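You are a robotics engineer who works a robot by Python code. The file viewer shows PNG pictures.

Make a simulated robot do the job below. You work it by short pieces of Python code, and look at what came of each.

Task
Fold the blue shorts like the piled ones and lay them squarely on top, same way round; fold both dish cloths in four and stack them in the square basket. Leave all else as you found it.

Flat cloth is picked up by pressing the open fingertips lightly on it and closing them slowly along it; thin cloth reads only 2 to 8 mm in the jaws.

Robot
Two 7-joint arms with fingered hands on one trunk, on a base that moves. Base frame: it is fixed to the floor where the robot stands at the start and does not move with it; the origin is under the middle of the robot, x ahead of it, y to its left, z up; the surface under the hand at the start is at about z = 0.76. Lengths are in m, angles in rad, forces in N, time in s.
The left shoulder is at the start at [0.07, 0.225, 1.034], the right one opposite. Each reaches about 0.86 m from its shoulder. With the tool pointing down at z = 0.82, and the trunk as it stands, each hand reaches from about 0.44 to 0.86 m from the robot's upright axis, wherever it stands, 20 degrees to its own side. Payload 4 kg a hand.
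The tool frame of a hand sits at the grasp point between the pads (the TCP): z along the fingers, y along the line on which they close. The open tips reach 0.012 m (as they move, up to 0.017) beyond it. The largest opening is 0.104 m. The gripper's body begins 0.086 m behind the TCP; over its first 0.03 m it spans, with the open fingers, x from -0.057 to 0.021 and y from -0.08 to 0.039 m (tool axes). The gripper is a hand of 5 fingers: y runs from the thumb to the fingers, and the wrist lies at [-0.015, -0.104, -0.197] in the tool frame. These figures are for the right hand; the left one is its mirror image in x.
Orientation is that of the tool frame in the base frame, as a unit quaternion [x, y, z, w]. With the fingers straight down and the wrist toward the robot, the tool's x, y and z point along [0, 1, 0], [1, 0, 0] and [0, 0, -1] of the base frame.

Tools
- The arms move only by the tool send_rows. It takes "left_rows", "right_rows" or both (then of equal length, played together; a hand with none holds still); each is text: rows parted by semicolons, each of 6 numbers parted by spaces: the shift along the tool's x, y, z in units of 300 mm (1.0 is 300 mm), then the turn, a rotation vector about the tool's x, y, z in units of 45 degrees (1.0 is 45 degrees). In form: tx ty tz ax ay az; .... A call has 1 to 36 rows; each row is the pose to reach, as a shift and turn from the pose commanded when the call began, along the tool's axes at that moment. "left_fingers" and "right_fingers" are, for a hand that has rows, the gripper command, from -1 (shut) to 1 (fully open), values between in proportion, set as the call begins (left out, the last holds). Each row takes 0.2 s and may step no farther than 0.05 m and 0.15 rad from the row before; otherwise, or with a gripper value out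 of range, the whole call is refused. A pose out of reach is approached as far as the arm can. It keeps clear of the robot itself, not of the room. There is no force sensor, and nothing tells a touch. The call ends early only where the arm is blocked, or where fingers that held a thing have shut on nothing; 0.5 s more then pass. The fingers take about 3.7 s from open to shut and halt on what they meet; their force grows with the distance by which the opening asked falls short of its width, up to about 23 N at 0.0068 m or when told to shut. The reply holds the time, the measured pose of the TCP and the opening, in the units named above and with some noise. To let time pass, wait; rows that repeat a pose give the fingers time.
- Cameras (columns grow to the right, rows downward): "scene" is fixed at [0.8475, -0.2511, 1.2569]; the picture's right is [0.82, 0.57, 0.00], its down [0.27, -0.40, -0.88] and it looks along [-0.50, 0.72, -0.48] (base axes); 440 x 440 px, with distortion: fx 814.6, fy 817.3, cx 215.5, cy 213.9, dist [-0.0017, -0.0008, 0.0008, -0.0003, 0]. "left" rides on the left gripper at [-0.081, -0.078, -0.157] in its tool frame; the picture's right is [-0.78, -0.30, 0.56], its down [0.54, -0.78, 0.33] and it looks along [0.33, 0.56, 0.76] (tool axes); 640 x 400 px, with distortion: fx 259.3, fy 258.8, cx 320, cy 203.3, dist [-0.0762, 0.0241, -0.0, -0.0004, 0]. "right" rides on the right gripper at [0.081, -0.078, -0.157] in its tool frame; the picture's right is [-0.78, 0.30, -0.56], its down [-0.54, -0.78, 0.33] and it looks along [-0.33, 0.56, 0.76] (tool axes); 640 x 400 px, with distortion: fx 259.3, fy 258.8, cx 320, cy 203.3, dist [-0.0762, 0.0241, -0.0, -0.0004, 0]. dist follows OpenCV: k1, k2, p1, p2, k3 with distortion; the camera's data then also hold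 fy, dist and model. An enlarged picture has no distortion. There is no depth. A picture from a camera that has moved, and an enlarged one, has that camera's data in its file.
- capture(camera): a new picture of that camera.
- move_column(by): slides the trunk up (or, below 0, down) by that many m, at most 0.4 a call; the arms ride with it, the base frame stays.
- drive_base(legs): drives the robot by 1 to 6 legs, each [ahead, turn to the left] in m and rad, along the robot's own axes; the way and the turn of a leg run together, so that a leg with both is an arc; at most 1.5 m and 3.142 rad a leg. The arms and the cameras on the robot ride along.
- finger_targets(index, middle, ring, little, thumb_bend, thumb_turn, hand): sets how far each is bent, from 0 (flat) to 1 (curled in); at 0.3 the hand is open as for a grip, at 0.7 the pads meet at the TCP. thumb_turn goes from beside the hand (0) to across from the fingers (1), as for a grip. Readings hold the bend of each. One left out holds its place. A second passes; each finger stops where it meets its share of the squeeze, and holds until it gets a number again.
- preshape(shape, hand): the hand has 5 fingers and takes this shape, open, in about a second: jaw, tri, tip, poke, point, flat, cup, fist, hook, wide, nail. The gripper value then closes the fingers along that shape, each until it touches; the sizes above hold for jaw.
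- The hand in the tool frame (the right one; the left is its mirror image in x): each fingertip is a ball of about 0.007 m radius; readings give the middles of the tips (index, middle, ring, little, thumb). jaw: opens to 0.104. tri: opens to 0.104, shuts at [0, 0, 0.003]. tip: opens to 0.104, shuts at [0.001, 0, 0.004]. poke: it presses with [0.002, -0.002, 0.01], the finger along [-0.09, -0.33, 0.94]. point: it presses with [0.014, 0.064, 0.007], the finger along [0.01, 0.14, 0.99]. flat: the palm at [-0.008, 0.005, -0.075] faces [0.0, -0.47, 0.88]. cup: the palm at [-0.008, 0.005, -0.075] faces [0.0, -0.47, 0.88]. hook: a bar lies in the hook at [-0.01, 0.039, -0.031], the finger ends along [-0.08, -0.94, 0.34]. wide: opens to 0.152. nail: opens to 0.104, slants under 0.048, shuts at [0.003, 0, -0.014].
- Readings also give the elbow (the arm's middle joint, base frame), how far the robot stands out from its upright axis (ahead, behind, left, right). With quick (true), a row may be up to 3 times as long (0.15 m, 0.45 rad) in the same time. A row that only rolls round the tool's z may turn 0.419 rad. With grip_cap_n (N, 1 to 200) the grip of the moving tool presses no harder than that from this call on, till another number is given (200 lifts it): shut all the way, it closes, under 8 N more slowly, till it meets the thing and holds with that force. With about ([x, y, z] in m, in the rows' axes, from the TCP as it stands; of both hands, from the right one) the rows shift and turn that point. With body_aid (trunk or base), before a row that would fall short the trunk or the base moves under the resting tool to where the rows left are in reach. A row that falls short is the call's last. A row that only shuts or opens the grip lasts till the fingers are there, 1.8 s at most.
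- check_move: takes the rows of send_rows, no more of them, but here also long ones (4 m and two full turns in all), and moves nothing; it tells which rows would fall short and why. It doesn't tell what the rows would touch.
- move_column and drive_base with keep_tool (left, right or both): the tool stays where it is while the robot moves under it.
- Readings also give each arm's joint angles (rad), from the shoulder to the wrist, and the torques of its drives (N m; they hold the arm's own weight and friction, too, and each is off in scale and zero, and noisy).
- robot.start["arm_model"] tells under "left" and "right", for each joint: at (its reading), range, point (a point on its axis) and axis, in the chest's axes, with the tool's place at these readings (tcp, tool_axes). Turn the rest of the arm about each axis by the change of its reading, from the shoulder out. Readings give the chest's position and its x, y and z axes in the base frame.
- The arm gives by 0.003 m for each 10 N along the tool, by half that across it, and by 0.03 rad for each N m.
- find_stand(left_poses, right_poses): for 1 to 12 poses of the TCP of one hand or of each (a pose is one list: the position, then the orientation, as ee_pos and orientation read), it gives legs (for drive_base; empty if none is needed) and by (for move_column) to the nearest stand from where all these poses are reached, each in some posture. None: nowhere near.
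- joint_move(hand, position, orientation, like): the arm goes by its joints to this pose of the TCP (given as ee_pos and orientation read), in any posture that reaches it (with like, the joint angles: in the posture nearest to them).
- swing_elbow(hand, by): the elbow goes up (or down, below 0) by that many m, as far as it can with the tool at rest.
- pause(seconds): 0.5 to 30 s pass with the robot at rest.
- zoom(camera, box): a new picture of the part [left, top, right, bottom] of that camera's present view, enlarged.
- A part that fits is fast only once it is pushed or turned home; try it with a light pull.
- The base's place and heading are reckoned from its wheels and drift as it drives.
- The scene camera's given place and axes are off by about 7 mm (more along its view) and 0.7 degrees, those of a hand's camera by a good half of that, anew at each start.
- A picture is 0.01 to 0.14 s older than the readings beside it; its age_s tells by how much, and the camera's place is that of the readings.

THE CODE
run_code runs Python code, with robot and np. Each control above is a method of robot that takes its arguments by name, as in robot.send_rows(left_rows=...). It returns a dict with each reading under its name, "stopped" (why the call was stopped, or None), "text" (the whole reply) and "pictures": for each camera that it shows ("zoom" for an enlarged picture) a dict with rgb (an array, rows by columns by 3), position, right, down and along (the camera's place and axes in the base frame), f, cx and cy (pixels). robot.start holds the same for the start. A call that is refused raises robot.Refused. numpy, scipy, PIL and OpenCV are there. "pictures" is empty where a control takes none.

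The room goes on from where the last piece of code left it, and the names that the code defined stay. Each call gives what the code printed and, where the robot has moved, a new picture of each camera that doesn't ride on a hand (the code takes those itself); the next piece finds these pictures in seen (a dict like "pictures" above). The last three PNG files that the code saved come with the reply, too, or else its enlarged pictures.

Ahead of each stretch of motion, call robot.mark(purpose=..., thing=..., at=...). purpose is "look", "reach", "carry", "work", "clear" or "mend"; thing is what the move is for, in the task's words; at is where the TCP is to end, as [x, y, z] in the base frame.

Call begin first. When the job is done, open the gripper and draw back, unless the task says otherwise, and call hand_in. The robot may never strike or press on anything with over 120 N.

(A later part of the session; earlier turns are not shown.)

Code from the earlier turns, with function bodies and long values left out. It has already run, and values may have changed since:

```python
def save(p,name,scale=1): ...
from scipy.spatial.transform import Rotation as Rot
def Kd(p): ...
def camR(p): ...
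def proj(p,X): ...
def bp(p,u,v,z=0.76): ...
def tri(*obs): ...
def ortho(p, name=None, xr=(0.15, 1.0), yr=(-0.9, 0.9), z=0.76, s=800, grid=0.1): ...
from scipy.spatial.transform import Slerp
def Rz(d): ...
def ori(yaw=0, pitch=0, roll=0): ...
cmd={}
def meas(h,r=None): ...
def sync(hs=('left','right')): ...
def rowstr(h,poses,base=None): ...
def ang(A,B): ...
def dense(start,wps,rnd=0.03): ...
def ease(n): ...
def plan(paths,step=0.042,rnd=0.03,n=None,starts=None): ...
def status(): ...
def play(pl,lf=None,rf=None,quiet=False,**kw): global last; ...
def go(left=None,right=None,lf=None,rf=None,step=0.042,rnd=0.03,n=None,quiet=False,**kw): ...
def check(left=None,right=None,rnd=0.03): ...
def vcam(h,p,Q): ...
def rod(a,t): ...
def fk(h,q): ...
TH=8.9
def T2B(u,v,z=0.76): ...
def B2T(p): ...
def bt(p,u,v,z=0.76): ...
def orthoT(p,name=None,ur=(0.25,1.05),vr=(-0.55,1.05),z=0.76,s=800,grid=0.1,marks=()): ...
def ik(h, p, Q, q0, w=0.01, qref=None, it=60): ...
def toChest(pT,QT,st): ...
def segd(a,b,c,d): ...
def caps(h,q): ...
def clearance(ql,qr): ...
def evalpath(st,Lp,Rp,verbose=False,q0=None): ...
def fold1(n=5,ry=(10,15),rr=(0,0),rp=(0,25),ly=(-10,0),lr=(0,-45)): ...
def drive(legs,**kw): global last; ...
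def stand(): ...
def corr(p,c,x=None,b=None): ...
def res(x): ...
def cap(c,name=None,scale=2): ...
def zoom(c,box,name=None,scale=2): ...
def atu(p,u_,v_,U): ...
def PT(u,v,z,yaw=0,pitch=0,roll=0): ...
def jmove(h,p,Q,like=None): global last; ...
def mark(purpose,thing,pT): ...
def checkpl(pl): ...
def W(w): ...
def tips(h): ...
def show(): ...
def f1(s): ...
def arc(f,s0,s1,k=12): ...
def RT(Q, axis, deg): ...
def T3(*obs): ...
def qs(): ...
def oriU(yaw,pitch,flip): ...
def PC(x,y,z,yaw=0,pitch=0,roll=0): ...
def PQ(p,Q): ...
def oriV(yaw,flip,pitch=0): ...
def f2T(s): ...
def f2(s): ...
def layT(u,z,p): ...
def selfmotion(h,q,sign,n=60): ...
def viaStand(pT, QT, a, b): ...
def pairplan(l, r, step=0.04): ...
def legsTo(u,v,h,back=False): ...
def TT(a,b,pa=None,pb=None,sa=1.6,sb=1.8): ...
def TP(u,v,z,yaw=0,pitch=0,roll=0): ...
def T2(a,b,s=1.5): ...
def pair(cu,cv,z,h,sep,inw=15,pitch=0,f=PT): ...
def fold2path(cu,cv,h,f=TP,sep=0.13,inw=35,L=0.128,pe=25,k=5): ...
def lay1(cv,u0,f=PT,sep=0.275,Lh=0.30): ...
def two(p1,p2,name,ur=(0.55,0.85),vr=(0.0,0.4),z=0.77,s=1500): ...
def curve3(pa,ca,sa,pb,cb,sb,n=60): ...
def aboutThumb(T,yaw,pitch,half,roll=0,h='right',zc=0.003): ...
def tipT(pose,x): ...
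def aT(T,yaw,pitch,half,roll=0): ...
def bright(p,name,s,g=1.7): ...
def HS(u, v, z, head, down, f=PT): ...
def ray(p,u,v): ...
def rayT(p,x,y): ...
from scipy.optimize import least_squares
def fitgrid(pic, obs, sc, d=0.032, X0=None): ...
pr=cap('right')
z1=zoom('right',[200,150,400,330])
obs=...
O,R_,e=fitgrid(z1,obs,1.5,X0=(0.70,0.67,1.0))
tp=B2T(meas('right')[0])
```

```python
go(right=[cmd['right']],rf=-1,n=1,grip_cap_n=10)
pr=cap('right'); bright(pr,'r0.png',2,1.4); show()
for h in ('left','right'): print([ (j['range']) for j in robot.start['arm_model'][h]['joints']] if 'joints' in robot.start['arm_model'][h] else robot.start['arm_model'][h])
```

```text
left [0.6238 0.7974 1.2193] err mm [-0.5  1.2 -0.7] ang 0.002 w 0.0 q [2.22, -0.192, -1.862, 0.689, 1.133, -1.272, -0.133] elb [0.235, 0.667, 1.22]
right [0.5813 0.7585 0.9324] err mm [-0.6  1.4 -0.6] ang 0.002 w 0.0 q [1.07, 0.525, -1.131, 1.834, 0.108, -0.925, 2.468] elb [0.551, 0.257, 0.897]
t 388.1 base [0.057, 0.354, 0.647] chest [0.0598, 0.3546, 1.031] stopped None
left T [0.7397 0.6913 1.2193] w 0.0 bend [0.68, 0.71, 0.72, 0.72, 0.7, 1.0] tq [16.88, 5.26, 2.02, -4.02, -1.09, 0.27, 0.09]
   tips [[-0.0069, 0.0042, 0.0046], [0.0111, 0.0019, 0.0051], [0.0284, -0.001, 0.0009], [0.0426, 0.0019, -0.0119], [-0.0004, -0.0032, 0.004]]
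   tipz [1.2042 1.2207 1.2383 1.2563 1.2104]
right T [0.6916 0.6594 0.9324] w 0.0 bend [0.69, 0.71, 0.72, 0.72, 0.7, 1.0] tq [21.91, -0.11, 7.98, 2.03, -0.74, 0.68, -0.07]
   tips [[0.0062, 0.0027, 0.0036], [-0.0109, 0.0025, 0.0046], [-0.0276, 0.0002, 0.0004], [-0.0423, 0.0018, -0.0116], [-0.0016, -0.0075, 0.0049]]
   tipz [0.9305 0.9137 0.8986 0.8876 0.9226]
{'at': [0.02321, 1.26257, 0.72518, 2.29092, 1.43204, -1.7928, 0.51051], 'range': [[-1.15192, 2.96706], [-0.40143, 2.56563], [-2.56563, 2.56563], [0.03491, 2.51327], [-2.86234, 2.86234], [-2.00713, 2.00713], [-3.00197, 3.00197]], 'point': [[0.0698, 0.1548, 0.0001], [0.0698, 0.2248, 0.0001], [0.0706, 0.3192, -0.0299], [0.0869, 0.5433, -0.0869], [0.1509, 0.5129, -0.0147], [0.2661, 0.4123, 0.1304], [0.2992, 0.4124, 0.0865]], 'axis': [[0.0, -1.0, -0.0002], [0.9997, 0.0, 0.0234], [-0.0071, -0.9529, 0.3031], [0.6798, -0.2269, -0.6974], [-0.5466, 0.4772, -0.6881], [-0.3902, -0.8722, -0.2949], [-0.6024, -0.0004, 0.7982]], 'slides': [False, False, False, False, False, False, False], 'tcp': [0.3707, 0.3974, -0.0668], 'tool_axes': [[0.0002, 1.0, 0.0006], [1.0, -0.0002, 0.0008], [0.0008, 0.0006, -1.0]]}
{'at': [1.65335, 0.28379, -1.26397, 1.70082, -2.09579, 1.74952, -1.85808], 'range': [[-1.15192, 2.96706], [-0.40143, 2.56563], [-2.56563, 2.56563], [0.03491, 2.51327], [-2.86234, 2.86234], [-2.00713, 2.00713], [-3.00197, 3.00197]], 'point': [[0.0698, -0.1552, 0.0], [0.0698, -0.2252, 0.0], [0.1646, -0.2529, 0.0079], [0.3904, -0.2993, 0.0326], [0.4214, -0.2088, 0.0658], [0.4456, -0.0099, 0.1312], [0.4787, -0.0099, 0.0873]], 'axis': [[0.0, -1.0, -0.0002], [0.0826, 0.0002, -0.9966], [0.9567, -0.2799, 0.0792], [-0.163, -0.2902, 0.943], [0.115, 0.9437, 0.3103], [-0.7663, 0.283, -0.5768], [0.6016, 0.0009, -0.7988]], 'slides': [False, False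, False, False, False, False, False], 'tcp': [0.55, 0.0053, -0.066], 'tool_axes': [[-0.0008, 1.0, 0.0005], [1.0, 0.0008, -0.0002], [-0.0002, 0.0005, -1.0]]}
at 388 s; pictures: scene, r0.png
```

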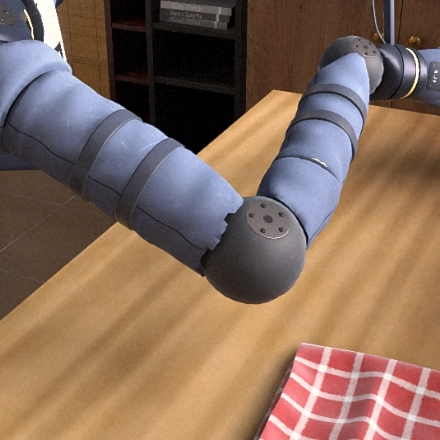

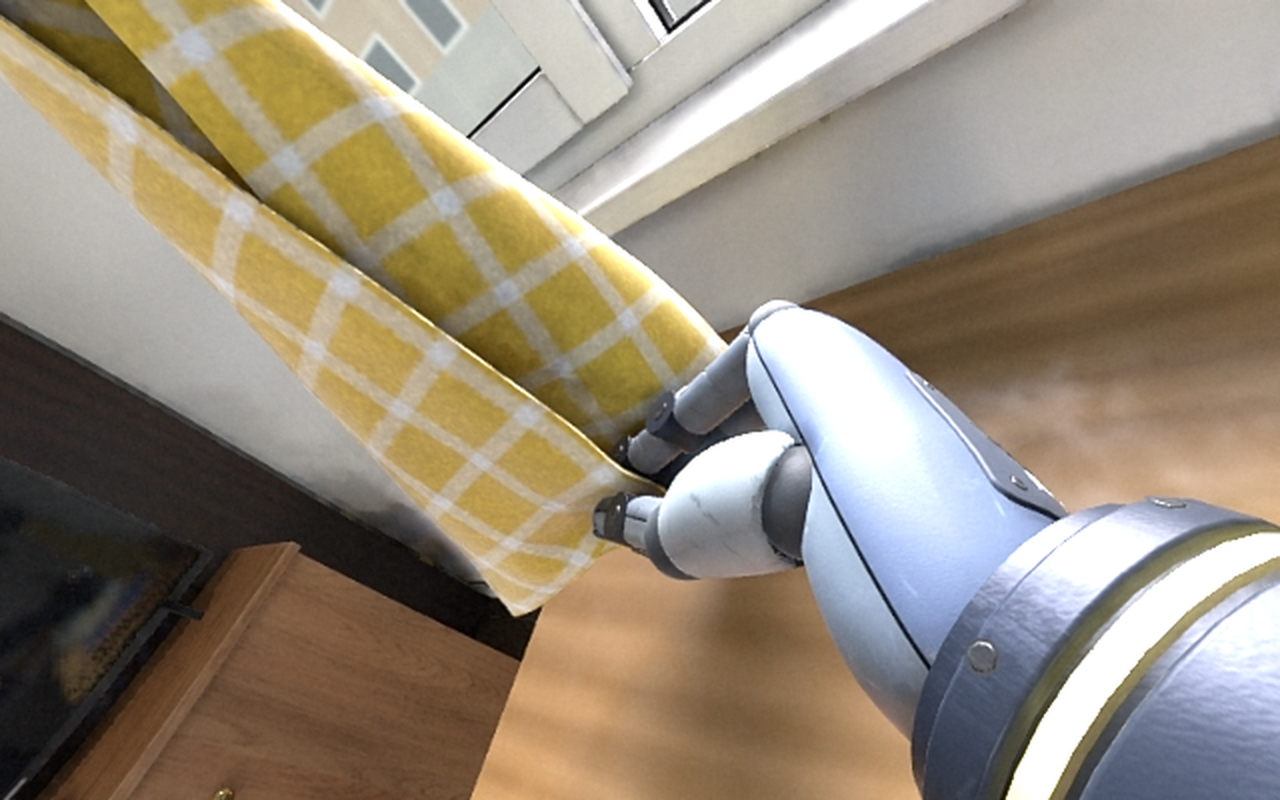

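```python
def ZP(c,th,xs,z,oL,oR,sep=0.278,f=TP,dz=0,dx=0):
    X=np.array([np.cos(np.radians(th)),np.sin(np.radians(th))]); Y=np.array([-X[1],X[0]])
    l=np.array(c)+(xs-dx/2)*X+sep/2*Y; r=np.array(c)+(xs+dx/2)*X-sep/2*Y
    return f(l[0],l[1],z+dz/2,th+oL[0],oL[1],oL[2]),f(r[0],r[1],z-dz/2,th+oR[0],oR[1],oR[2])
def layZ(c,th,yl=80,yr=10,f=TP,Lh=0.305):
    zt=0.764
    w=[(-0.055,zt+Lh+0.02,(yl,-10,15),(yr,15,0)),(-0.03,zt+Lh-0.012,(yl,-10,15),(yr,10,0)),(0.03,zt+Lh-0.035,(yl,-10,15),(yr,5,0)),(0.10,zt+Lh-0.095,(yl,-10,10),(yr,0,0)),(0.175,zt+Lh-0.165,(yl,-10,5),(yr,5,0)),
       (0.125,0.893,(yl,-10,0),(yr,15,0)),(0.07,0.868,(yl,-10,-5),(yr,20,-5)),(0.027,0.83,(yl,-10,-10),(yr,20,-10)),(-0.005,0.79,(yl,-10,-10),(yr,20,-10))]
    o=[ZP(c,th,xs,z,a,b,f=f) for xs,z,a,b in w]
    return [a for a,b in o],[b for a,b in o]
def spreadZ(L1,R1,k=6,dmax=0.28):
    L0=(B2T(cmd['left'][0]),Rz(-TH)@cmd['left'][1]); R0_=(B2T(cmd['right'][0]),Rz(-TH)@cmd['right'][1])
    Ls=[];Rs=[]
    d0=L0[0]-R0_[0]; d1=L1[0]-R1[0]
    for t in np.linspace(0,1,k+1)[1:]:
        m=(L0[0]+R0_[0])/2*(1-t)+(L1[0]+R1[0])/2*t
        d=d0*(1-t)+d1*t; d=d/np.linalg.norm(d)*(np.linalg.norm(d0)*(1-t)+np.linalg.norm(d1)*t-0.02*np.sin(np.pi*t))
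        sl=lambda A,B:Slerp([0,1],Rot.from_matrix([A,B]))(t).as_matrix()
        Ls.append((m+d/2,sl(L0[1],L1[1]))); Rs.append((m-d/2,sl(R0_[1],R1[1])))
    return Ls,Rs
st=stand()
for th in (0,-10,-20,-30):
  for c in [(0.60,0.60),(0.64,0.62),(0.60,0.66),(0.66,0.58)]:
    L,R=layZ(c,th); Ls,Rs=spreadZ(L[0],R[0])
    print(th,c,evalpath(st,Ls+L,Rs+R,False,qs()))
```

```text
0 (0.6, 0.6) [0.058 0.032 0.127 0.065]
0 (0.64, 0.62) [ 0.23  -0.006  0.163  0.065]
0 (0.6, 0.66) [0.067 0.    0.145 0.065]
0 (0.66, 0.58) [0.109 0.029 0.151 0.125]
-10 (0.6, 0.6) [0.066 0.02  0.114 0.125]
-10 (0.64, 0.62) [ 0.101 -0.002  0.153  0.125]
-10 (0.6, 0.66) [ 0.314 -0.012  0.134  0.065]
-10 (0.66, 0.58) [0.115 0.003 0.152 0.065]
-20 (0.6, 0.6) [ 0.072 -0.015  0.112  0.065]
-20 (0.64, 0.62) [ 0.101 -0.04   0.145  0.065]
-20 (0.6, 0.66) [ 0.31  -0.033  0.126  0.065]
-20 (0.66, 0.58) [ 0.131 -0.037  0.151  0.065]
-30 (0.6, 0.6) [ 0.225 -0.043  0.111  0.065]
-30 (0.64, 0.62) [ 0.11  -0.063  0.137  0.065]
-30 (0.6, 0.66) [ 0.3   -0.064  0.117  0.065]
-30 (0.66, 0.58) [ 0.15  -0.074  0.145  0.065]
at 388 s; pictures: none, as the robot has not moved
```

```python
L,R=layZ((0.60,0.60),-10); Ls,Rs=spreadZ(L[0],R[0])
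for l,r in zip(Ls+L,Rs+R): print(np.round(toChest(*l,st)[0],2),np.round(toChest(*r,st)[0],2))
evalpath(st,Ls+L,Rs+R,True,qs())
```

```text
[0.7  0.04 0.18] [ 0.62 -0.01 -0.08]
[0.68 0.06 0.16] [ 0.57 -0.03 -0.06]
[0.67 0.09 0.14] [ 0.53 -0.05 -0.04]
[0.65 0.11 0.11] [ 0.49 -0.06 -0.  ]
[0.62 0.13 0.08] [ 0.45 -0.07  0.03]
[0.59 0.14 0.06] [ 0.42 -0.08  0.06]
[0.59 0.14 0.06] [ 0.42 -0.08  0.06]
[0.61 0.13 0.03] [ 0.44 -0.09  0.03]
[0.66 0.09 0.  ] [ 0.49 -0.13  0.  ]
[ 0.72  0.05 -0.06] [ 0.54 -0.17 -0.06]
[ 0.77 -0.   -0.13] [ 0.6  -0.22 -0.13]
[ 0.73  0.03 -0.14] [ 0.56 -0.19 -0.14]
[ 0.69  0.06 -0.16] [ 0.52 -0.15 -0.16]
[ 0.66  0.09 -0.2 ] [ 0.49 -0.13 -0.2 ]
[ 0.63  0.11 -0.24] [ 0.46 -0.11 -0.24]
[ 2.13 -0.22 -1.61  0.58  0.89 -1.5  -0.03] [ 0.97  0.47 -0.9   2.01  0.25 -1.27  2.07] 0.000 0.000 clr 0.096 0.179
[ 2.13 -0.23 -1.62  0.49  0.93 -1.62  0.14] [ 1.19  0.53 -1.01  2.14  0.44 -1.56  2.07] 0.000 0.000 clr 0.075 0.176
[ 2.16 -0.2  -1.78  0.48  1.14 -1.71  0.35] [ 1.8   0.63 -1.47  2.21  0.86 -1.59  2.3 ] 0.000 0.000 clr 0.052 0.172
[ 2.21 -0.11 -1.99  0.6   1.45 -1.78  0.63] [ 2.24  0.57 -1.72  2.2   1.23 -1.56  2.29] 0.000 0.000 clr 0.047 0.142
[ 2.26 -0.01 -2.1   0.77  1.7  -1.81  0.93] [ 2.48  0.47 -1.79  2.13  1.51 -1.61  2.14] 0.000 0.000 clr 0.053 0.124
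[ 2.31  0.11 -2.14  0.95  1.89 -1.82  1.23] [ 2.63  0.35 -1.82  2.04  1.7  -1.71  1.97] 0.000 0.000 clr 0.064 0.114
[ 2.31  0.11 -2.14  0.95  1.89 -1.82  1.23] [ 2.63  0.35 -1.82  2.04  1.7  -1.71  1.97] 0.000 0.000 clr 0.064 0.114
[ 2.22  0.07 -2.11  0.88  1.83 -1.8   1.25] [ 2.54  0.41 -1.86  2.05  1.66 -1.65  1.95] 0.000 0.000 clr 0.061 0.140
[ 1.97 -0.23 -1.94  0.23  1.55 -1.86  0.97] [ 2.41  0.53 -1.9   1.98  1.56 -1.61  1.8 ] 0.000 0.000 clr 0.020 0.195
[ 1.83 -0.26 -1.66  0.21  1.26 -1.7   1.08] [ 2.17  0.65 -1.87  1.88  1.4  -1.56  1.66] 0.027 0.000 clr 0.031 0.200
[ 1.69 -0.22 -1.56  0.36  1.12 -1.52  1.27] [ 1.88  0.74 -1.79  1.81  1.06 -1.5   1.58] 0.066 0.000 clr 0.048 0.216
[ 1.69 -0.3  -1.48  0.12  1.1  -1.48  1.15] [ 1.93  0.68 -1.9   2.05  0.9  -1.61  1.88] 0.007 0.000 clr 0.051 0.200
[ 1.69  0.17 -1.64  1.01  1.22 -1.51  1.6 ] [ 2.03  0.46 -2.09  2.16  0.94 -1.7   2.15] 0.000 0.000 clr 0.102 0.189
[ 1.63  0.38 -1.65  1.37  1.14 -1.44  1.79] [ 2.02  0.25 -2.18  2.16  1.04 -1.73  2.3 ] 0.000 0.000 clr 0.106 0.156
[ 1.55  0.48 -1.65  1.51  1.06 -1.43  1.86] [ 1.94  0.13 -2.22  2.16  1.04 -1.76  2.46] 0.000 0.000 clr 0.109 0.129
at 388 s; pictures: none, as the robot has not moved
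```

```python
def layZ(c,th,yl=80,yr=10,f=TP,Lh=0.305):
    zt=0.764
    w=[(-0.055,zt+Lh+0.02,(yl,0,10),(yr,15,0)),(-0.03,zt+Lh-0.012,(yl,0,10),(yr,10,0)),(0.03,zt+Lh-0.035,(yl,0,5),(yr,5,0)),(0.10,zt+Lh-0.095,(yl,0,0),(yr,0,0)),(0.175,zt+Lh-0.165,(yl,0,-10),(yr,5,0)),
       (0.125,0.893,(yl,-5,-10),(yr,15,0)),(0.07,0.868,(yl,-10,-10),(yr,20,-5)),(0.027,0.83,(yl,-10,-10),(yr,20,-10)),(-0.005,0.79,(yl,-10,-10),(yr,20,-10))]
    o=[ZP(c,th,xs,z,a,b,f=f) for xs,z,a,b in w]
    return [a for a,b in o],[b for a,b in o]
res=[]
for th in (20,10,0,-10):
  for cx in (0.49,0.52,0.55):
   for cy in (-0.02,0.04,0.10):
    c=np.array(st[:2])+Rz(st[2])[:2,:2]@[cx,cy]
    L,R=layZ(c,th); Ls,Rs=spreadZ(L[0],R[0],4)
    e=evalpath(st,Ls+L,Rs+R,False,qs())
    if e[0]<0.01: print(th,cx,cy,np.round(c,3),e)
```

```text
20 0.49 -0.02 [0.555 0.555] [0.    0.05  0.143 0.804]
20 0.49 0.04 [0.527 0.608] [0.    0.05  0.119 0.871]
20 0.49 0.1 [0.499 0.661] [0.    0.05  0.103 0.931]
20 0.52 -0.02 [0.582 0.569] [0.    0.05  0.169 0.749]
20 0.52 0.04 [0.553 0.622] [0.    0.05  0.145 0.822]
20 0.52 0.1 [0.525 0.675] [0.    0.05  0.13  0.885]
20 0.55 -0.02 [0.608 0.583] [0.    0.05  0.174 0.396]
20 0.55 0.04 [0.58  0.636] [0.    0.05  0.171 0.671]
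20 0.55 0.1 [0.552 0.689] [0.    0.05  0.158 0.799]
10 0.49 -0.02 [0.555 0.555] [0.001 0.05  0.108 0.799]
10 0.49 0.04 [0.527 0.608] [0.    0.05  0.087 0.866]
10 0.49 0.1 [0.499 0.661] [0.    0.05  0.079 0.925]
10 0.52 -0.02 [0.582 0.569] [0.    0.05  0.132 0.667]
10 0.52 0.04 [0.553 0.622] [0.    0.05  0.114 0.816]
10 0.52 0.1 [0.525 0.675] [0.    0.05  0.106 0.878]
10 0.55 -0.02 [0.608 0.583] [0.003 0.046 0.158 0.126]
10 0.55 0.04 [0.58  0.636] [0.    0.049 0.141 0.561]
10 0.55 0.1 [0.552 0.689] [0.    0.048 0.134 0.733]
0 0.49 -0.02 [0.555 0.555] [0.001 0.05  0.079 0.788]
0 0.49 0.04 [0.527 0.608] [0.    0.05  0.067 0.855]
0 0.49 0.1 [0.499 0.661] [0.    0.049 0.068 0.913]
0 0.52 -0.02 [0.582 0.569] [0.    0.048 0.104 0.566]
0 0.52 0.04 [0.553 0.622] [0.    0.047 0.093 0.804]
0 0.52 0.1 [0.525 0.675] [0.    0.046 0.094 0.866]
0 0.55 0.04 [0.58  0.636] [0.    0.043 0.12  0.468]
0 0.55 0.1 [0.552 0.689] [0.    0.042 0.118 0.69 ]
-10 0.49 -0.02 [0.555 0.555] [0.    0.046 0.062 0.771]
-10 0.49 0.04 [0.527 0.608] [0.    0.045 0.06  0.838]
-10 0.49 0.1 [0.499 0.661] [0.    0.044 0.067 0.896]
-10 0.52 -0.02 [0.582 0.569] [0.    0.041 0.088 0.487]
-10 0.52 0.04 [0.553 0.622] [0.    0.041 0.087 0.783]
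-10 0.52 0.1 [0.525 0.675] [0.    0.04  0.089 0.847]
-10 0.55 0.04 [0.58  0.636] [0.    0.035 0.111 0.409]
-10 0.55 0.1 [0.552 0.689] [0.    0.034 0.11  0.678]
at 388 s; pictures: none, as the robot has not moved
```

```python
cY=(0.555,0.62); thY=5
L,R=layZ(cY,thY)
up=lambda p,dz:(p[0]+[0,0,dz],p[1])
Ls,Rs=spreadZ(up(L[0],0.015),up(R[0],0.015),6)
for i in range(6):
    dz=0.055*np.sin(np.pi*(i+1)/6); Ls[i]=up(Ls[i],dz); Rs[i]=up(Rs[i],dz)
for l,r in zip(Ls,Rs): print(np.round(l[0],3),np.round(r[0],3),round(np.linalg.norm(l[0]-r[0]),3))
print(evalpath(st,Ls+L,Rs+R,True,qs()))
pl=pairplan([PQ(*p) for p in Ls],[PQ(*p) for p in Rs],0.035); print(len(pl['left']))
r=checkpl(pl)
pl2=pairplan([PQ(*p) for p in Ls+L],[PQ(*p) for p in Rs+R],0.049); print(len(pl2['left']))
r=checkpl(pl2)
```

```text
[0.7   0.705 1.241] [0.66  0.624 0.976] 0.28
[0.659 0.723 1.249] [0.63  0.586 1.018] 0.271
[0.616 0.742 1.235] [0.601 0.548 1.055] 0.265
[0.572 0.754 1.201] [0.572 0.516 1.084] 0.266
[0.529 0.757 1.154] [0.543 0.493 1.1  ] 0.27
[0.488 0.754 1.104] [0.512 0.477 1.104] 0.278
[ 2.19 -0.2  -1.62  0.6   0.89 -1.51 -0.01] [ 1.06  0.5  -0.92  2.01  0.33 -1.25  2.07] 0.000 0.000 clr 0.090 0.177
[ 2.25 -0.18 -1.7   0.57  1.   -1.65  0.2 ] [ 1.35  0.58 -1.02  2.12  0.6  -1.49  2.03] 0.000 0.000 clr 0.080 0.175
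[ 2.35 -0.1  -1.95  0.7   1.31 -1.75  0.51] [ 1.86  0.68 -1.36  2.16  0.97 -1.49  2.09] 0.000 0.000 clr 0.065 0.182
[ 2.45  0.01 -2.12  0.92  1.57 -1.8   0.88] [ 2.23  0.66 -1.57  2.15  1.27 -1.5   2.  ] 0.000 0.000 clr 0.064 0.158
[ 2.52  0.14 -2.2   1.17  1.76 -1.83  1.27] [ 2.43  0.58 -1.64  2.12  1.47 -1.57  1.87] 0.000 0.000 clr 0.071 0.135
[ 2.55  0.29 -2.2   1.42  1.89 -1.83  1.66] [ 2.56  0.47 -1.68  2.1   1.62 -1.65  1.76] 0.000 0.000 clr 0.081 0.109
[ 2.53  0.3  -2.2   1.46  1.88 -1.81  1.7 ] [ 2.54  0.47 -1.69  2.14  1.6  -1.64  1.8 ] 0.000 0.000 clr 0.083 0.103
[ 2.43  0.28 -2.18  1.42  1.83 -1.79  1.73] [ 2.46  0.51 -1.75  2.12  1.56 -1.58  1.76] 0.000 0.000 clr 0.076 0.132
[ 2.28  0.22 -2.11  1.25  1.71 -1.74  1.74] [ 2.32  0.57 -1.78  1.99  1.49 -1.53  1.6 ] 0.000 0.000 clr 0.061 0.201
[ 2.04  0.15 -1.99  1.05  1.5  -1.67  1.76] [ 2.07  0.62 -1.76  1.84  1.35 -1.48  1.44] 0.000 0.000 clr 0.050 0.257
[ 1.76  0.07 -1.76  0.83  1.16 -1.53  1.8 ] [ 1.79  0.65 -1.68  1.73  1.03 -1.39  1.37] 0.000 0.000 clr 0.050 0.265
[ 1.8   0.27 -1.78  1.17  1.25 -1.54  1.93] [ 1.79  0.67 -1.74  2.02  0.8  -1.5   1.64] 0.000 0.000 clr 0.088 0.254
[ 1.8   0.46 -1.78  1.46  1.29 -1.53  2.04] [ 1.88  0.53 -1.94  2.18  0.74 -1.63  1.9 ] 0.000 0.000 clr 0.112 0.186
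[ 1.75  0.57 -1.79  1.67  1.21 -1.53  2.15] [ 1.92  0.35 -2.09  2.23  0.8  -1.7   2.09] 0.000 0.000 clr 0.110 0.144
[ 1.64  0.65 -1.77  1.8   1.1  -1.54  2.22] [ 1.86  0.23 -2.17  2.25  0.78 -1.75  2.26] 0.000 0.000 clr 0.110 0.113
[0.    0.05  0.103 0.573]
19
every row is in reach
left fingertips at the last pose, as now bent (base frame): [[0.371, 0.825, 1.098], [0.353, 0.822, 1.101], [0.338, 0.818, 1.109], [0.325, 0.82, 1.123], [0.366, 0.818, 1.1]]
right fingertips at the last pose, as now bent (base frame): [[0.433, 0.558, 1.101], [0.439, 0.542, 1.1], [0.443, 0.525, 1.104], [0.448, 0.512, 1.116], [0.426, 0.547, 1.098]]
25
every row is in reach
left fingertips at the last pose, as now bent (base frame): [[0.421, 0.836, 0.785], [0.404, 0.833, 0.783], [0.386, 0.829, 0.785], [0.369, 0.833, 0.793], [0.415, 0.829, 0.786]]
right fingertips at the last pose, as now bent (base frame): [[0.482, 0.569, 0.786], [0.488, 0.554, 0.788], [0.492, 0.538, 0.795], [0.494, 0.526, 0.809], [0.476, 0.558, 0.784]]
at 390 s; pictures: scene
```

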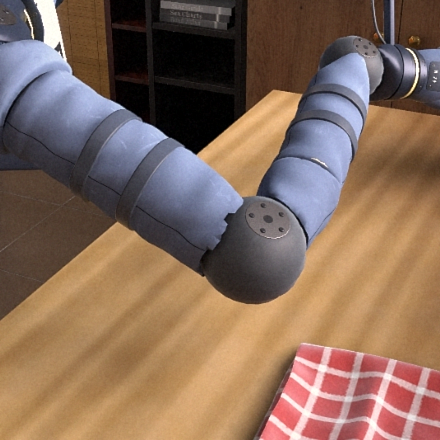

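```python
mark('work','yellow dish cloth',tuple(Rs[-1][0]))
pl=pairplan([PQ(*p) for p in Ls[:5]],[PQ(*p) for p in Rs[:5]],0.035)
play(pl)
pr=cap('right'); pl_=cap('left'); ps=cap('scene')
bright(pr,'r0.png',2,1.3); bright(pl_,'l0.png',2,1.3); bright(ps,'s0.png',2,1.2)
```

```text
left [0.405  0.8311 1.1539] err mm [-0.8  1.   0.2] ang 0.006 w 0.0 q [2.361, 0.216, -1.899, 1.171, 1.501, -2.012, 1.279] elb [0.134, 0.76, 1.259]
right [0.4594 0.5712 1.0996] err mm [-0.9  0.5 -0.5] ang 0.004 w 0.0 q [2.143, 0.56, -1.332, 2.129, 1.339, -1.829, 1.838] elb [0.54, 0.237, 1.193]
t 393.8 base [0.057, 0.354, 0.647] chest [0.0599, 0.3546, 1.0319] stopped None
at 394 s; pictures: scene, r0.png, l0.png, s0.png
```

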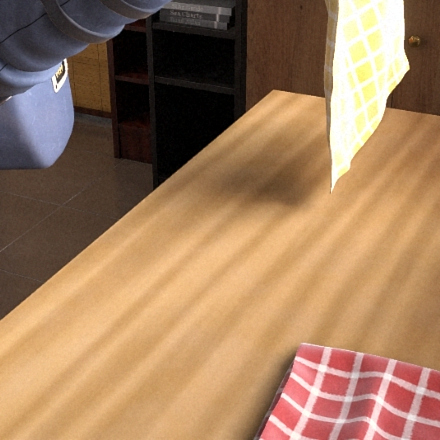

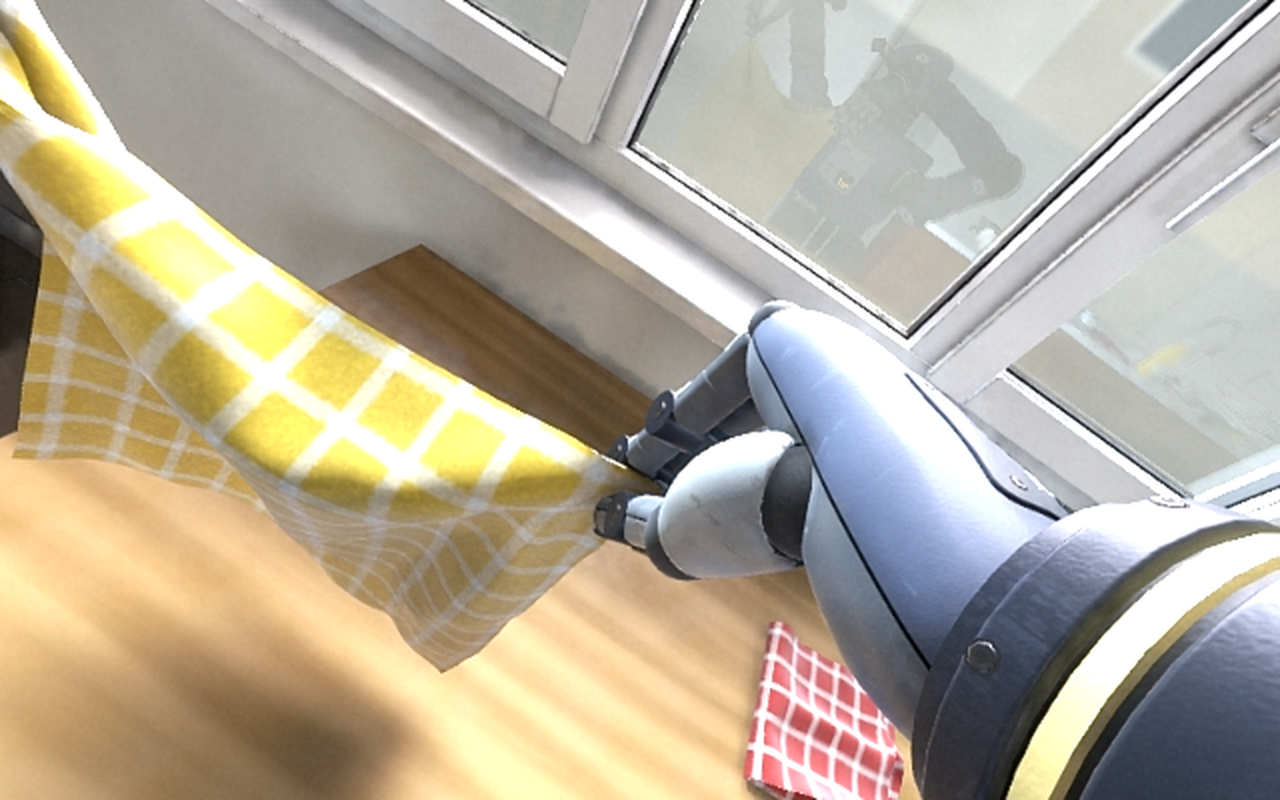

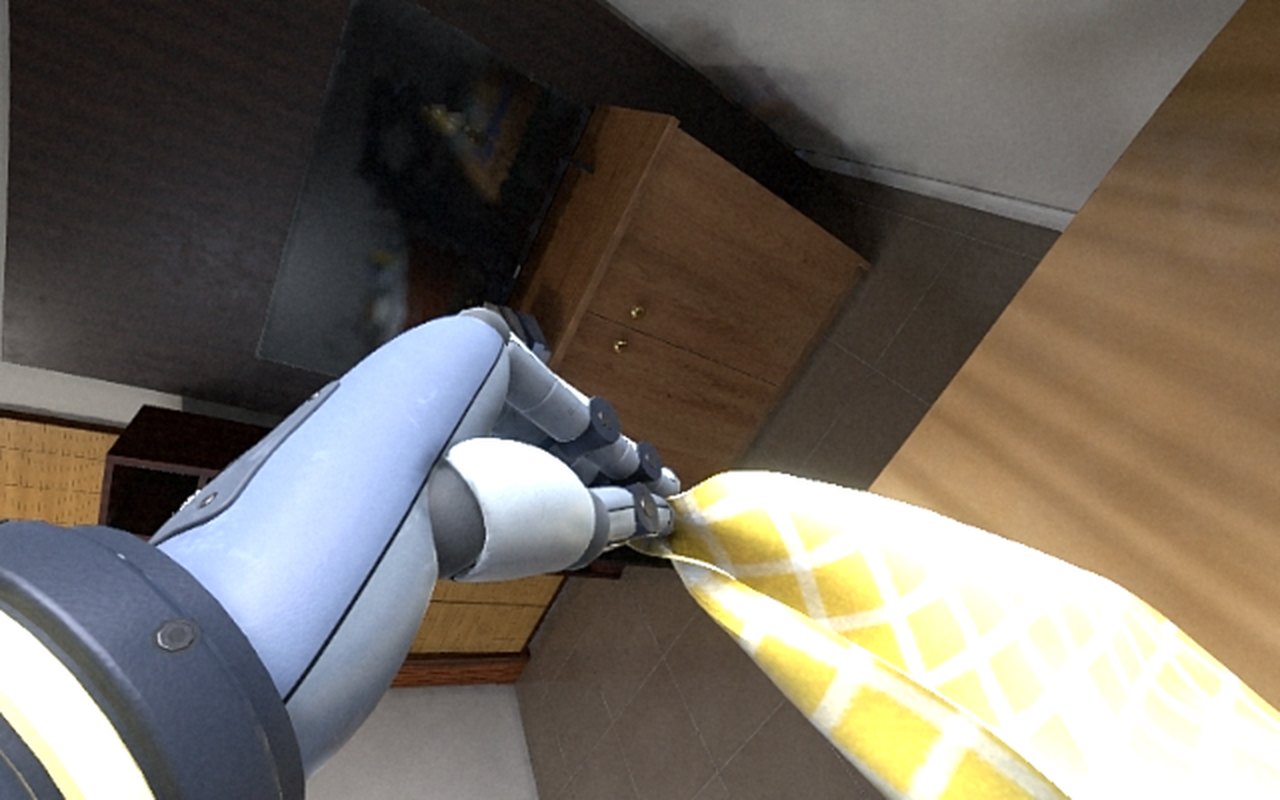

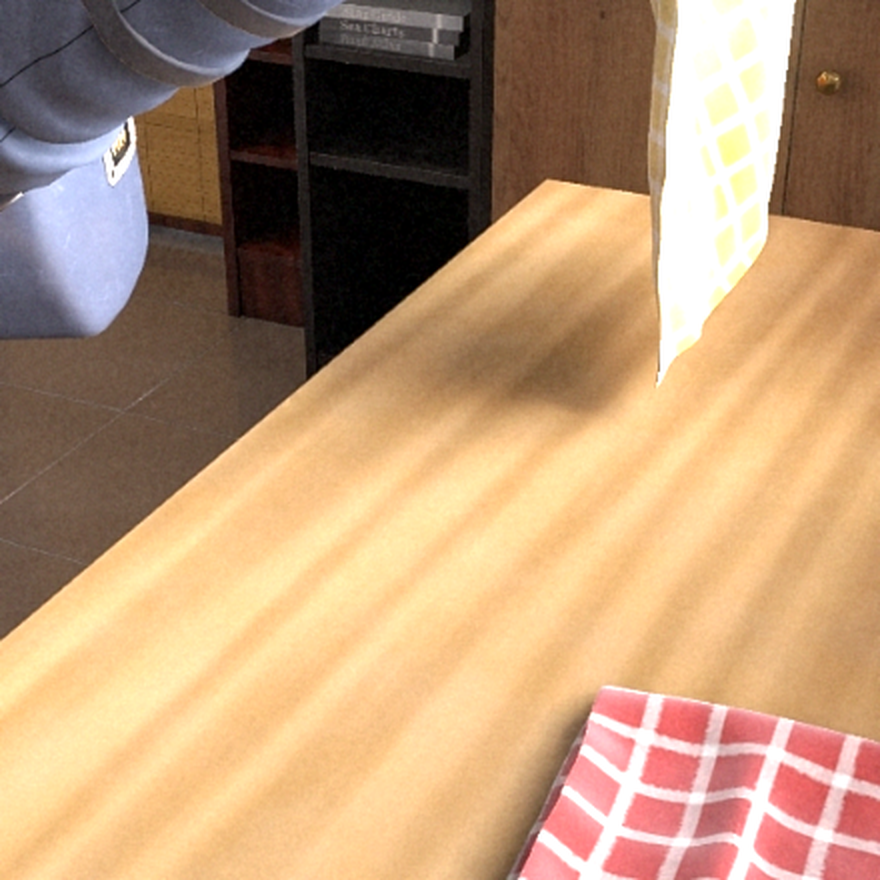

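```python
print('C',T3((pr,443/2,671/2),(ps,660/2,385/2)),'D',T3((pr,15/2,457/2),(ps,768/2,243/2)))
l,r=ZP(cY,thY,-0.05,1.11,(80,0,10),(10,15,0),sep=0.287,f=PT)
pl=pairplan([l],[r],0.03); c=checkpl(pl)
if 'every row is in reach' in c['text']:
    play(pl)
    pr=cap('right'); pl_=cap('left'); ps=cap('scene')
    bright(pr,'r0.png',2,1.1); bright(pl_,'l0.png',2,1.0); bright(ps,'s0.png',2,1.0)
```

```text
C (array([0.5499, 0.5199, 0.7879]), np.float64(0.0017)) D (array([0.5204, 0.9185, 0.7298]), np.float64(0.0064))
every row is in reach
left fingertips at the last pose, as now bent (base frame): [[0.376, 0.832, 1.103], [0.357, 0.827, 1.107], [0.342, 0.823, 1.114], [0.329, 0.825, 1.129], [0.369, 0.823, 1.106]]
right fingertips at the last pose, as now bent (base frame): [[0.439, 0.556, 1.107], [0.445, 0.539, 1.106], [0.449, 0.522, 1.11], [0.453, 0.509, 1.122], [0.433, 0.545, 1.104]]
left [0.3689 0.8269 1.11  ] err mm [-0.5  1.2  0. ] ang 0.006 w 0.0 q [2.471, 0.321, -2.089, 1.368, 1.801, -1.911, 1.644] elb [0.09, 0.77, 1.275]
right [0.4373 0.5486 1.1096] err mm [-1.   1.5 -0.4] ang 0.006 w 0.0 q [2.372, 0.49, -1.48, 2.093, 1.527, -1.836, 1.749] elb [0.5, 0.234, 1.248]
t 398.3 base [0.057, 0.354, 0.647] chest [0.0599, 0.3547, 1.0313] stopped None
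at 399 s; pictures: scene, r0.png, l0.png, s0.png
```

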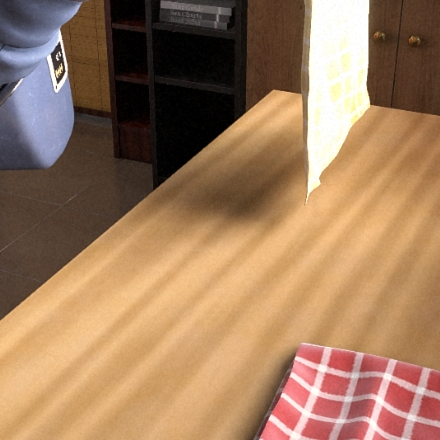

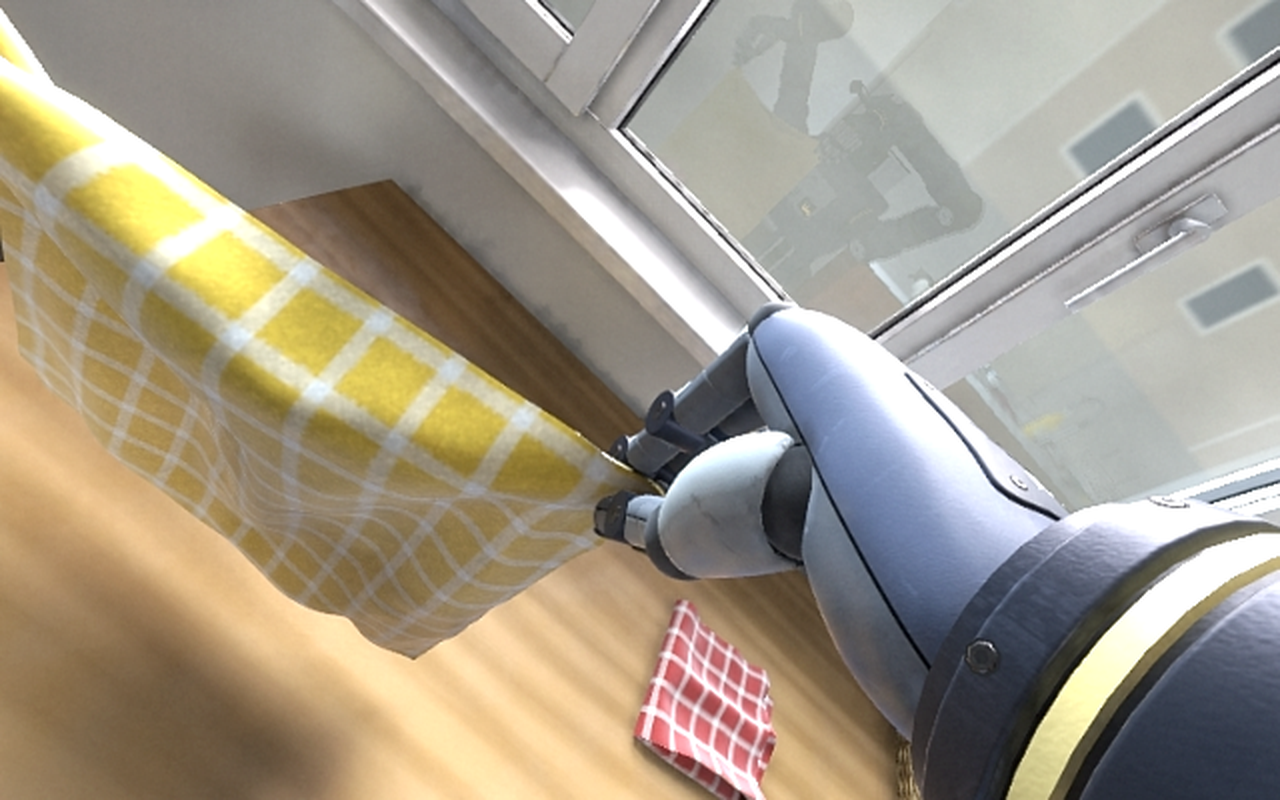

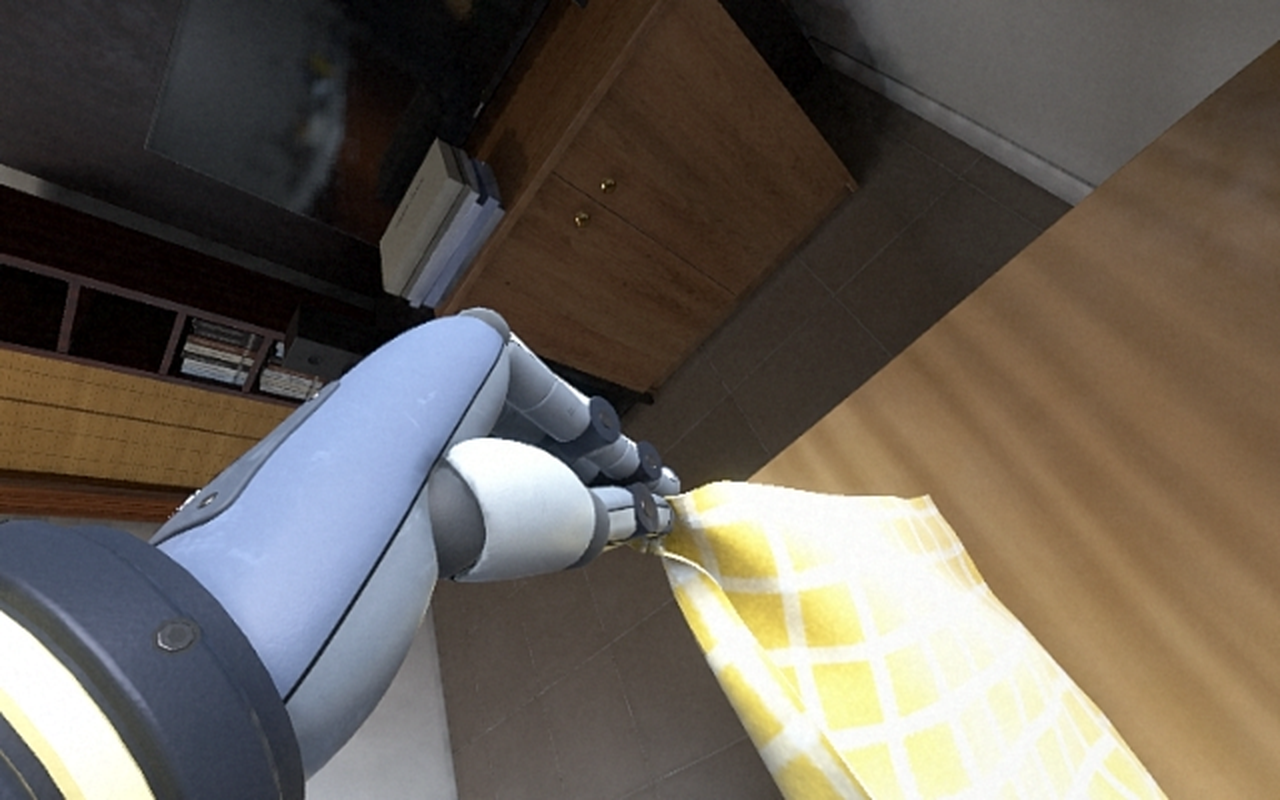

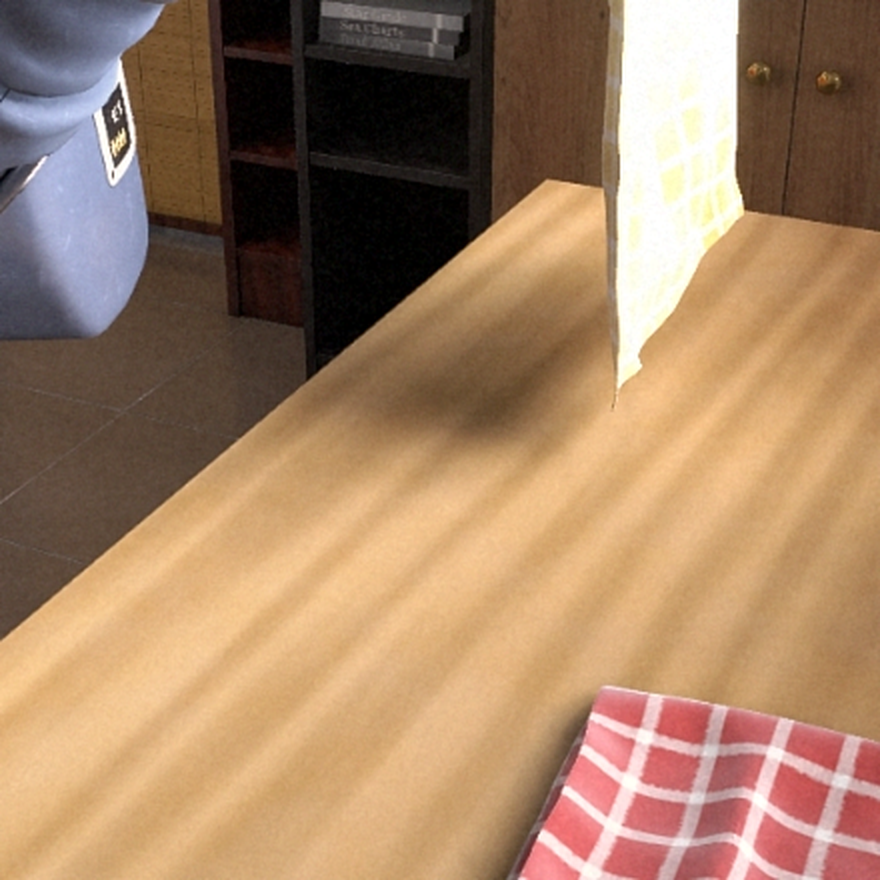

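```python
print('C',T3((pr,413/2,658/2),(ps,613/2,408/2)),'D',T3((pr,18/2,355/2),(pl_,929/2,495/2)),T3((ps,744/2,212/2),(pl_,929/2,495/2)))
print(B2T(meas('left')[0]),B2T(meas('right')[0]))
# hem crossings seen by the right camera: chain them at 0.0322 spacing
o=B2T(pr['position']); P=B2T(meas('right')[0])
def rayD(pic,x,y):
    r=rayT(pic,x,y); d=r[1] if isinstance(r,tuple) else r
    return d/np.linalg.norm(d)
obs=[(0,0,522,415),(1,0,452,370),(2,0,380,322),(3,0,305,270),(4,0,222,215),(0,1,480,495),(1,1,397,440),(2,1,318,390),(3,1,237,337),(4,1,148,272)]
def fitgrid2(pic,obs,sc,X0,R0,d=0.0322):
    o=B2T(pic['position']); D=np.array([rayD(pic,x/sc,y/sc) for _,_,x,y in obs]); G=np.array([[i*d,j*d,0] for i,j,_,_ in obs])
    def res(x):
        P=G@Rot.from_rotvec(x[3:]).as_matrix().T+x[:3]-o
        return (P/np.linalg.norm(P,axis=1)[:,None]-D).ravel()
    s=least_squares(res,np.r_[X0,Rot.from_matrix(R0).as_rotvec()]); return s.x[:3],Rot.from_rotvec(s.x[3:]).as_matrix(),np.abs(s.fun).max()
a=np.array([0,1,0.]); b=np.array([-0.8,0,-0.6]); O,R_,e=fitgrid2(pr,obs,2,P+[0,0.05,0],np.stack([a,b,np.cross(a,b)],1)); print(O.round(3),R_.T.round(2),e)
z2=zoom('left',[280,200,480,380]); bright(z2,'z1.png',2,0.9)
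```

```text
C (array([0.5377, 0.4611, 0.7969]), np.float64(0.002)) D (array([0.5218, 0.7816, 0.8196]), np.float64(0.0118)) (array([0.5324, 0.7743, 0.8138]), np.float64(0.0034))
[0.4924 0.7599 1.11  ] [0.5169 0.4743 1.1096]
[0.524 0.523 1.092] [[-0.14  0.99 -0.08]
 [-0.88 -0.16 -0.45]
 [-0.46  0.01  0.89]] 0.010830377594351258
at 400 s; pictures: z1.png
```

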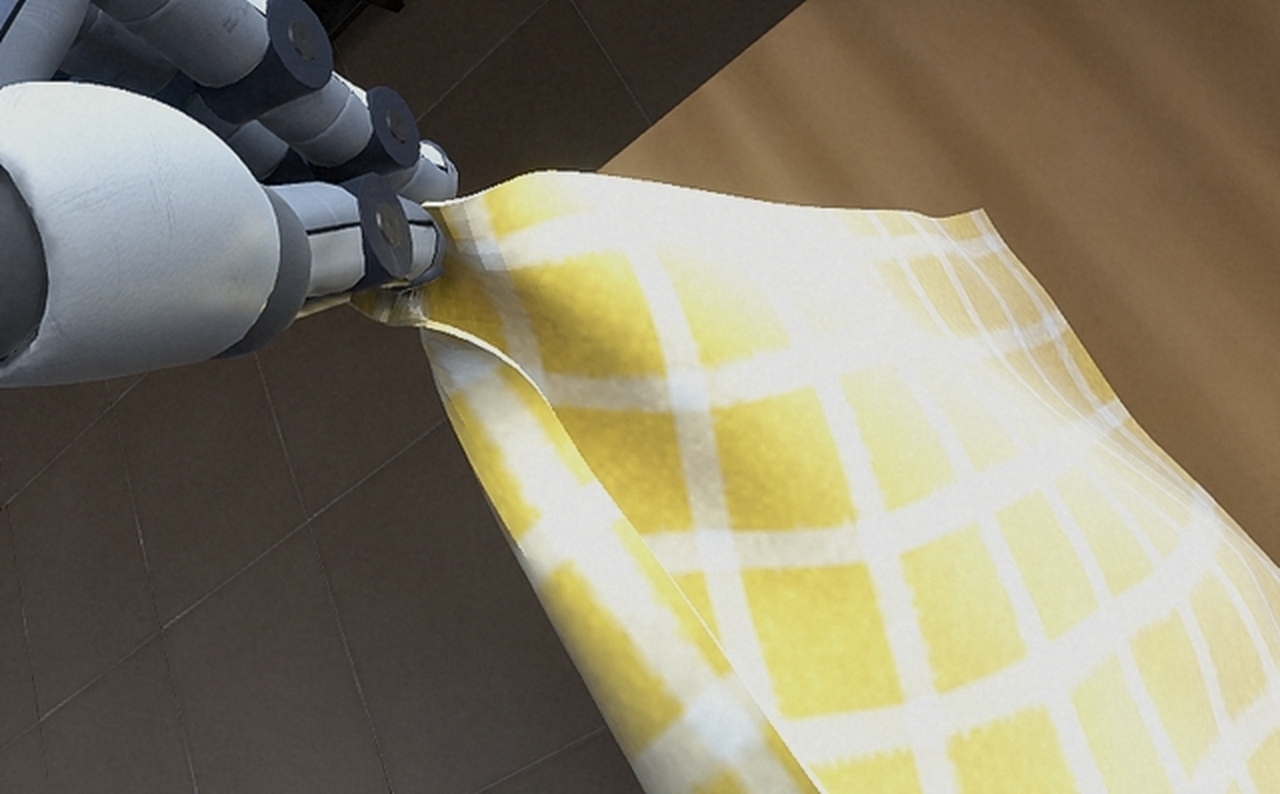

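```python
zt=0.764; Lh=0.305
w=[(-0.04,zt+Lh+0.008,(80,-5,10),(10,12,0)),(-0.015,zt+Lh-0.012,(80,-5,10),(10,10,0)),(0.04,zt+Lh-0.035,(80,-8,5),(10,5,0)),(0.105,zt+Lh-0.095,(80,-10,0),(10,0,0)),(0.175,zt+Lh-0.16,(80,-10,-10),(10,5,0))]
o=[ZP(cY,thY,xs,z,a,b,sep=0.292,f=PT,dz=-0.014) for xs,z,a,b in w]
pl=pairplan([a for a,b in o],[b for a,b in o],0.028); c=checkpl(pl); print(len(pl['left']))
if 'every row is in reach' in c['text']:
    mark('work','yellow dish cloth',tuple(B2T(o[-1][1][0])))
    play(pl)
    pr=cap('right'); pl_=cap('left'); ps=cap('scene')
    bright(pr,'r0.png',2,1.1); bright(pl_,'l0.png',2,1.0); bright(ps,'s0.png',2,1.0)
```

```text
every row is in reach
left fingertips at the last pose, as now bent (base frame): [[0.595, 0.887, 0.897], [0.577, 0.883, 0.894], [0.559, 0.88, 0.897], [0.542, 0.884, 0.905], [0.589, 0.879, 0.898]]
right fingertips at the last pose, as now bent (base frame): [[0.658, 0.607, 0.912], [0.663, 0.59, 0.911], [0.668, 0.574, 0.916], [0.675, 0.561, 0.928], [0.651, 0.596, 0.911]]
13
left [0.5859 0.8836 0.9019] err mm [-1.3  1.4 -0.1] ang 0.006 w 0.0 q [1.883, 0.059, -2.094, 0.737, 1.67, -1.332, 1.679] elb [0.231, 0.77, 1.123]
right [0.6564 0.5992 0.9157] err mm [-0.9  0.5 -0.3] ang 0.006 w 0.0 q [1.901, 0.658, -1.791, 1.742, 1.101, -1.337, 1.396] elb [0.571, 0.226, 1.115]
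t 402.9 base [0.057, 0.354, 0.647] chest [0.0594, 0.3548, 1.0311] stopped None
at 403 s; pictures: scene, r0.png, l0.png, s0.png
```

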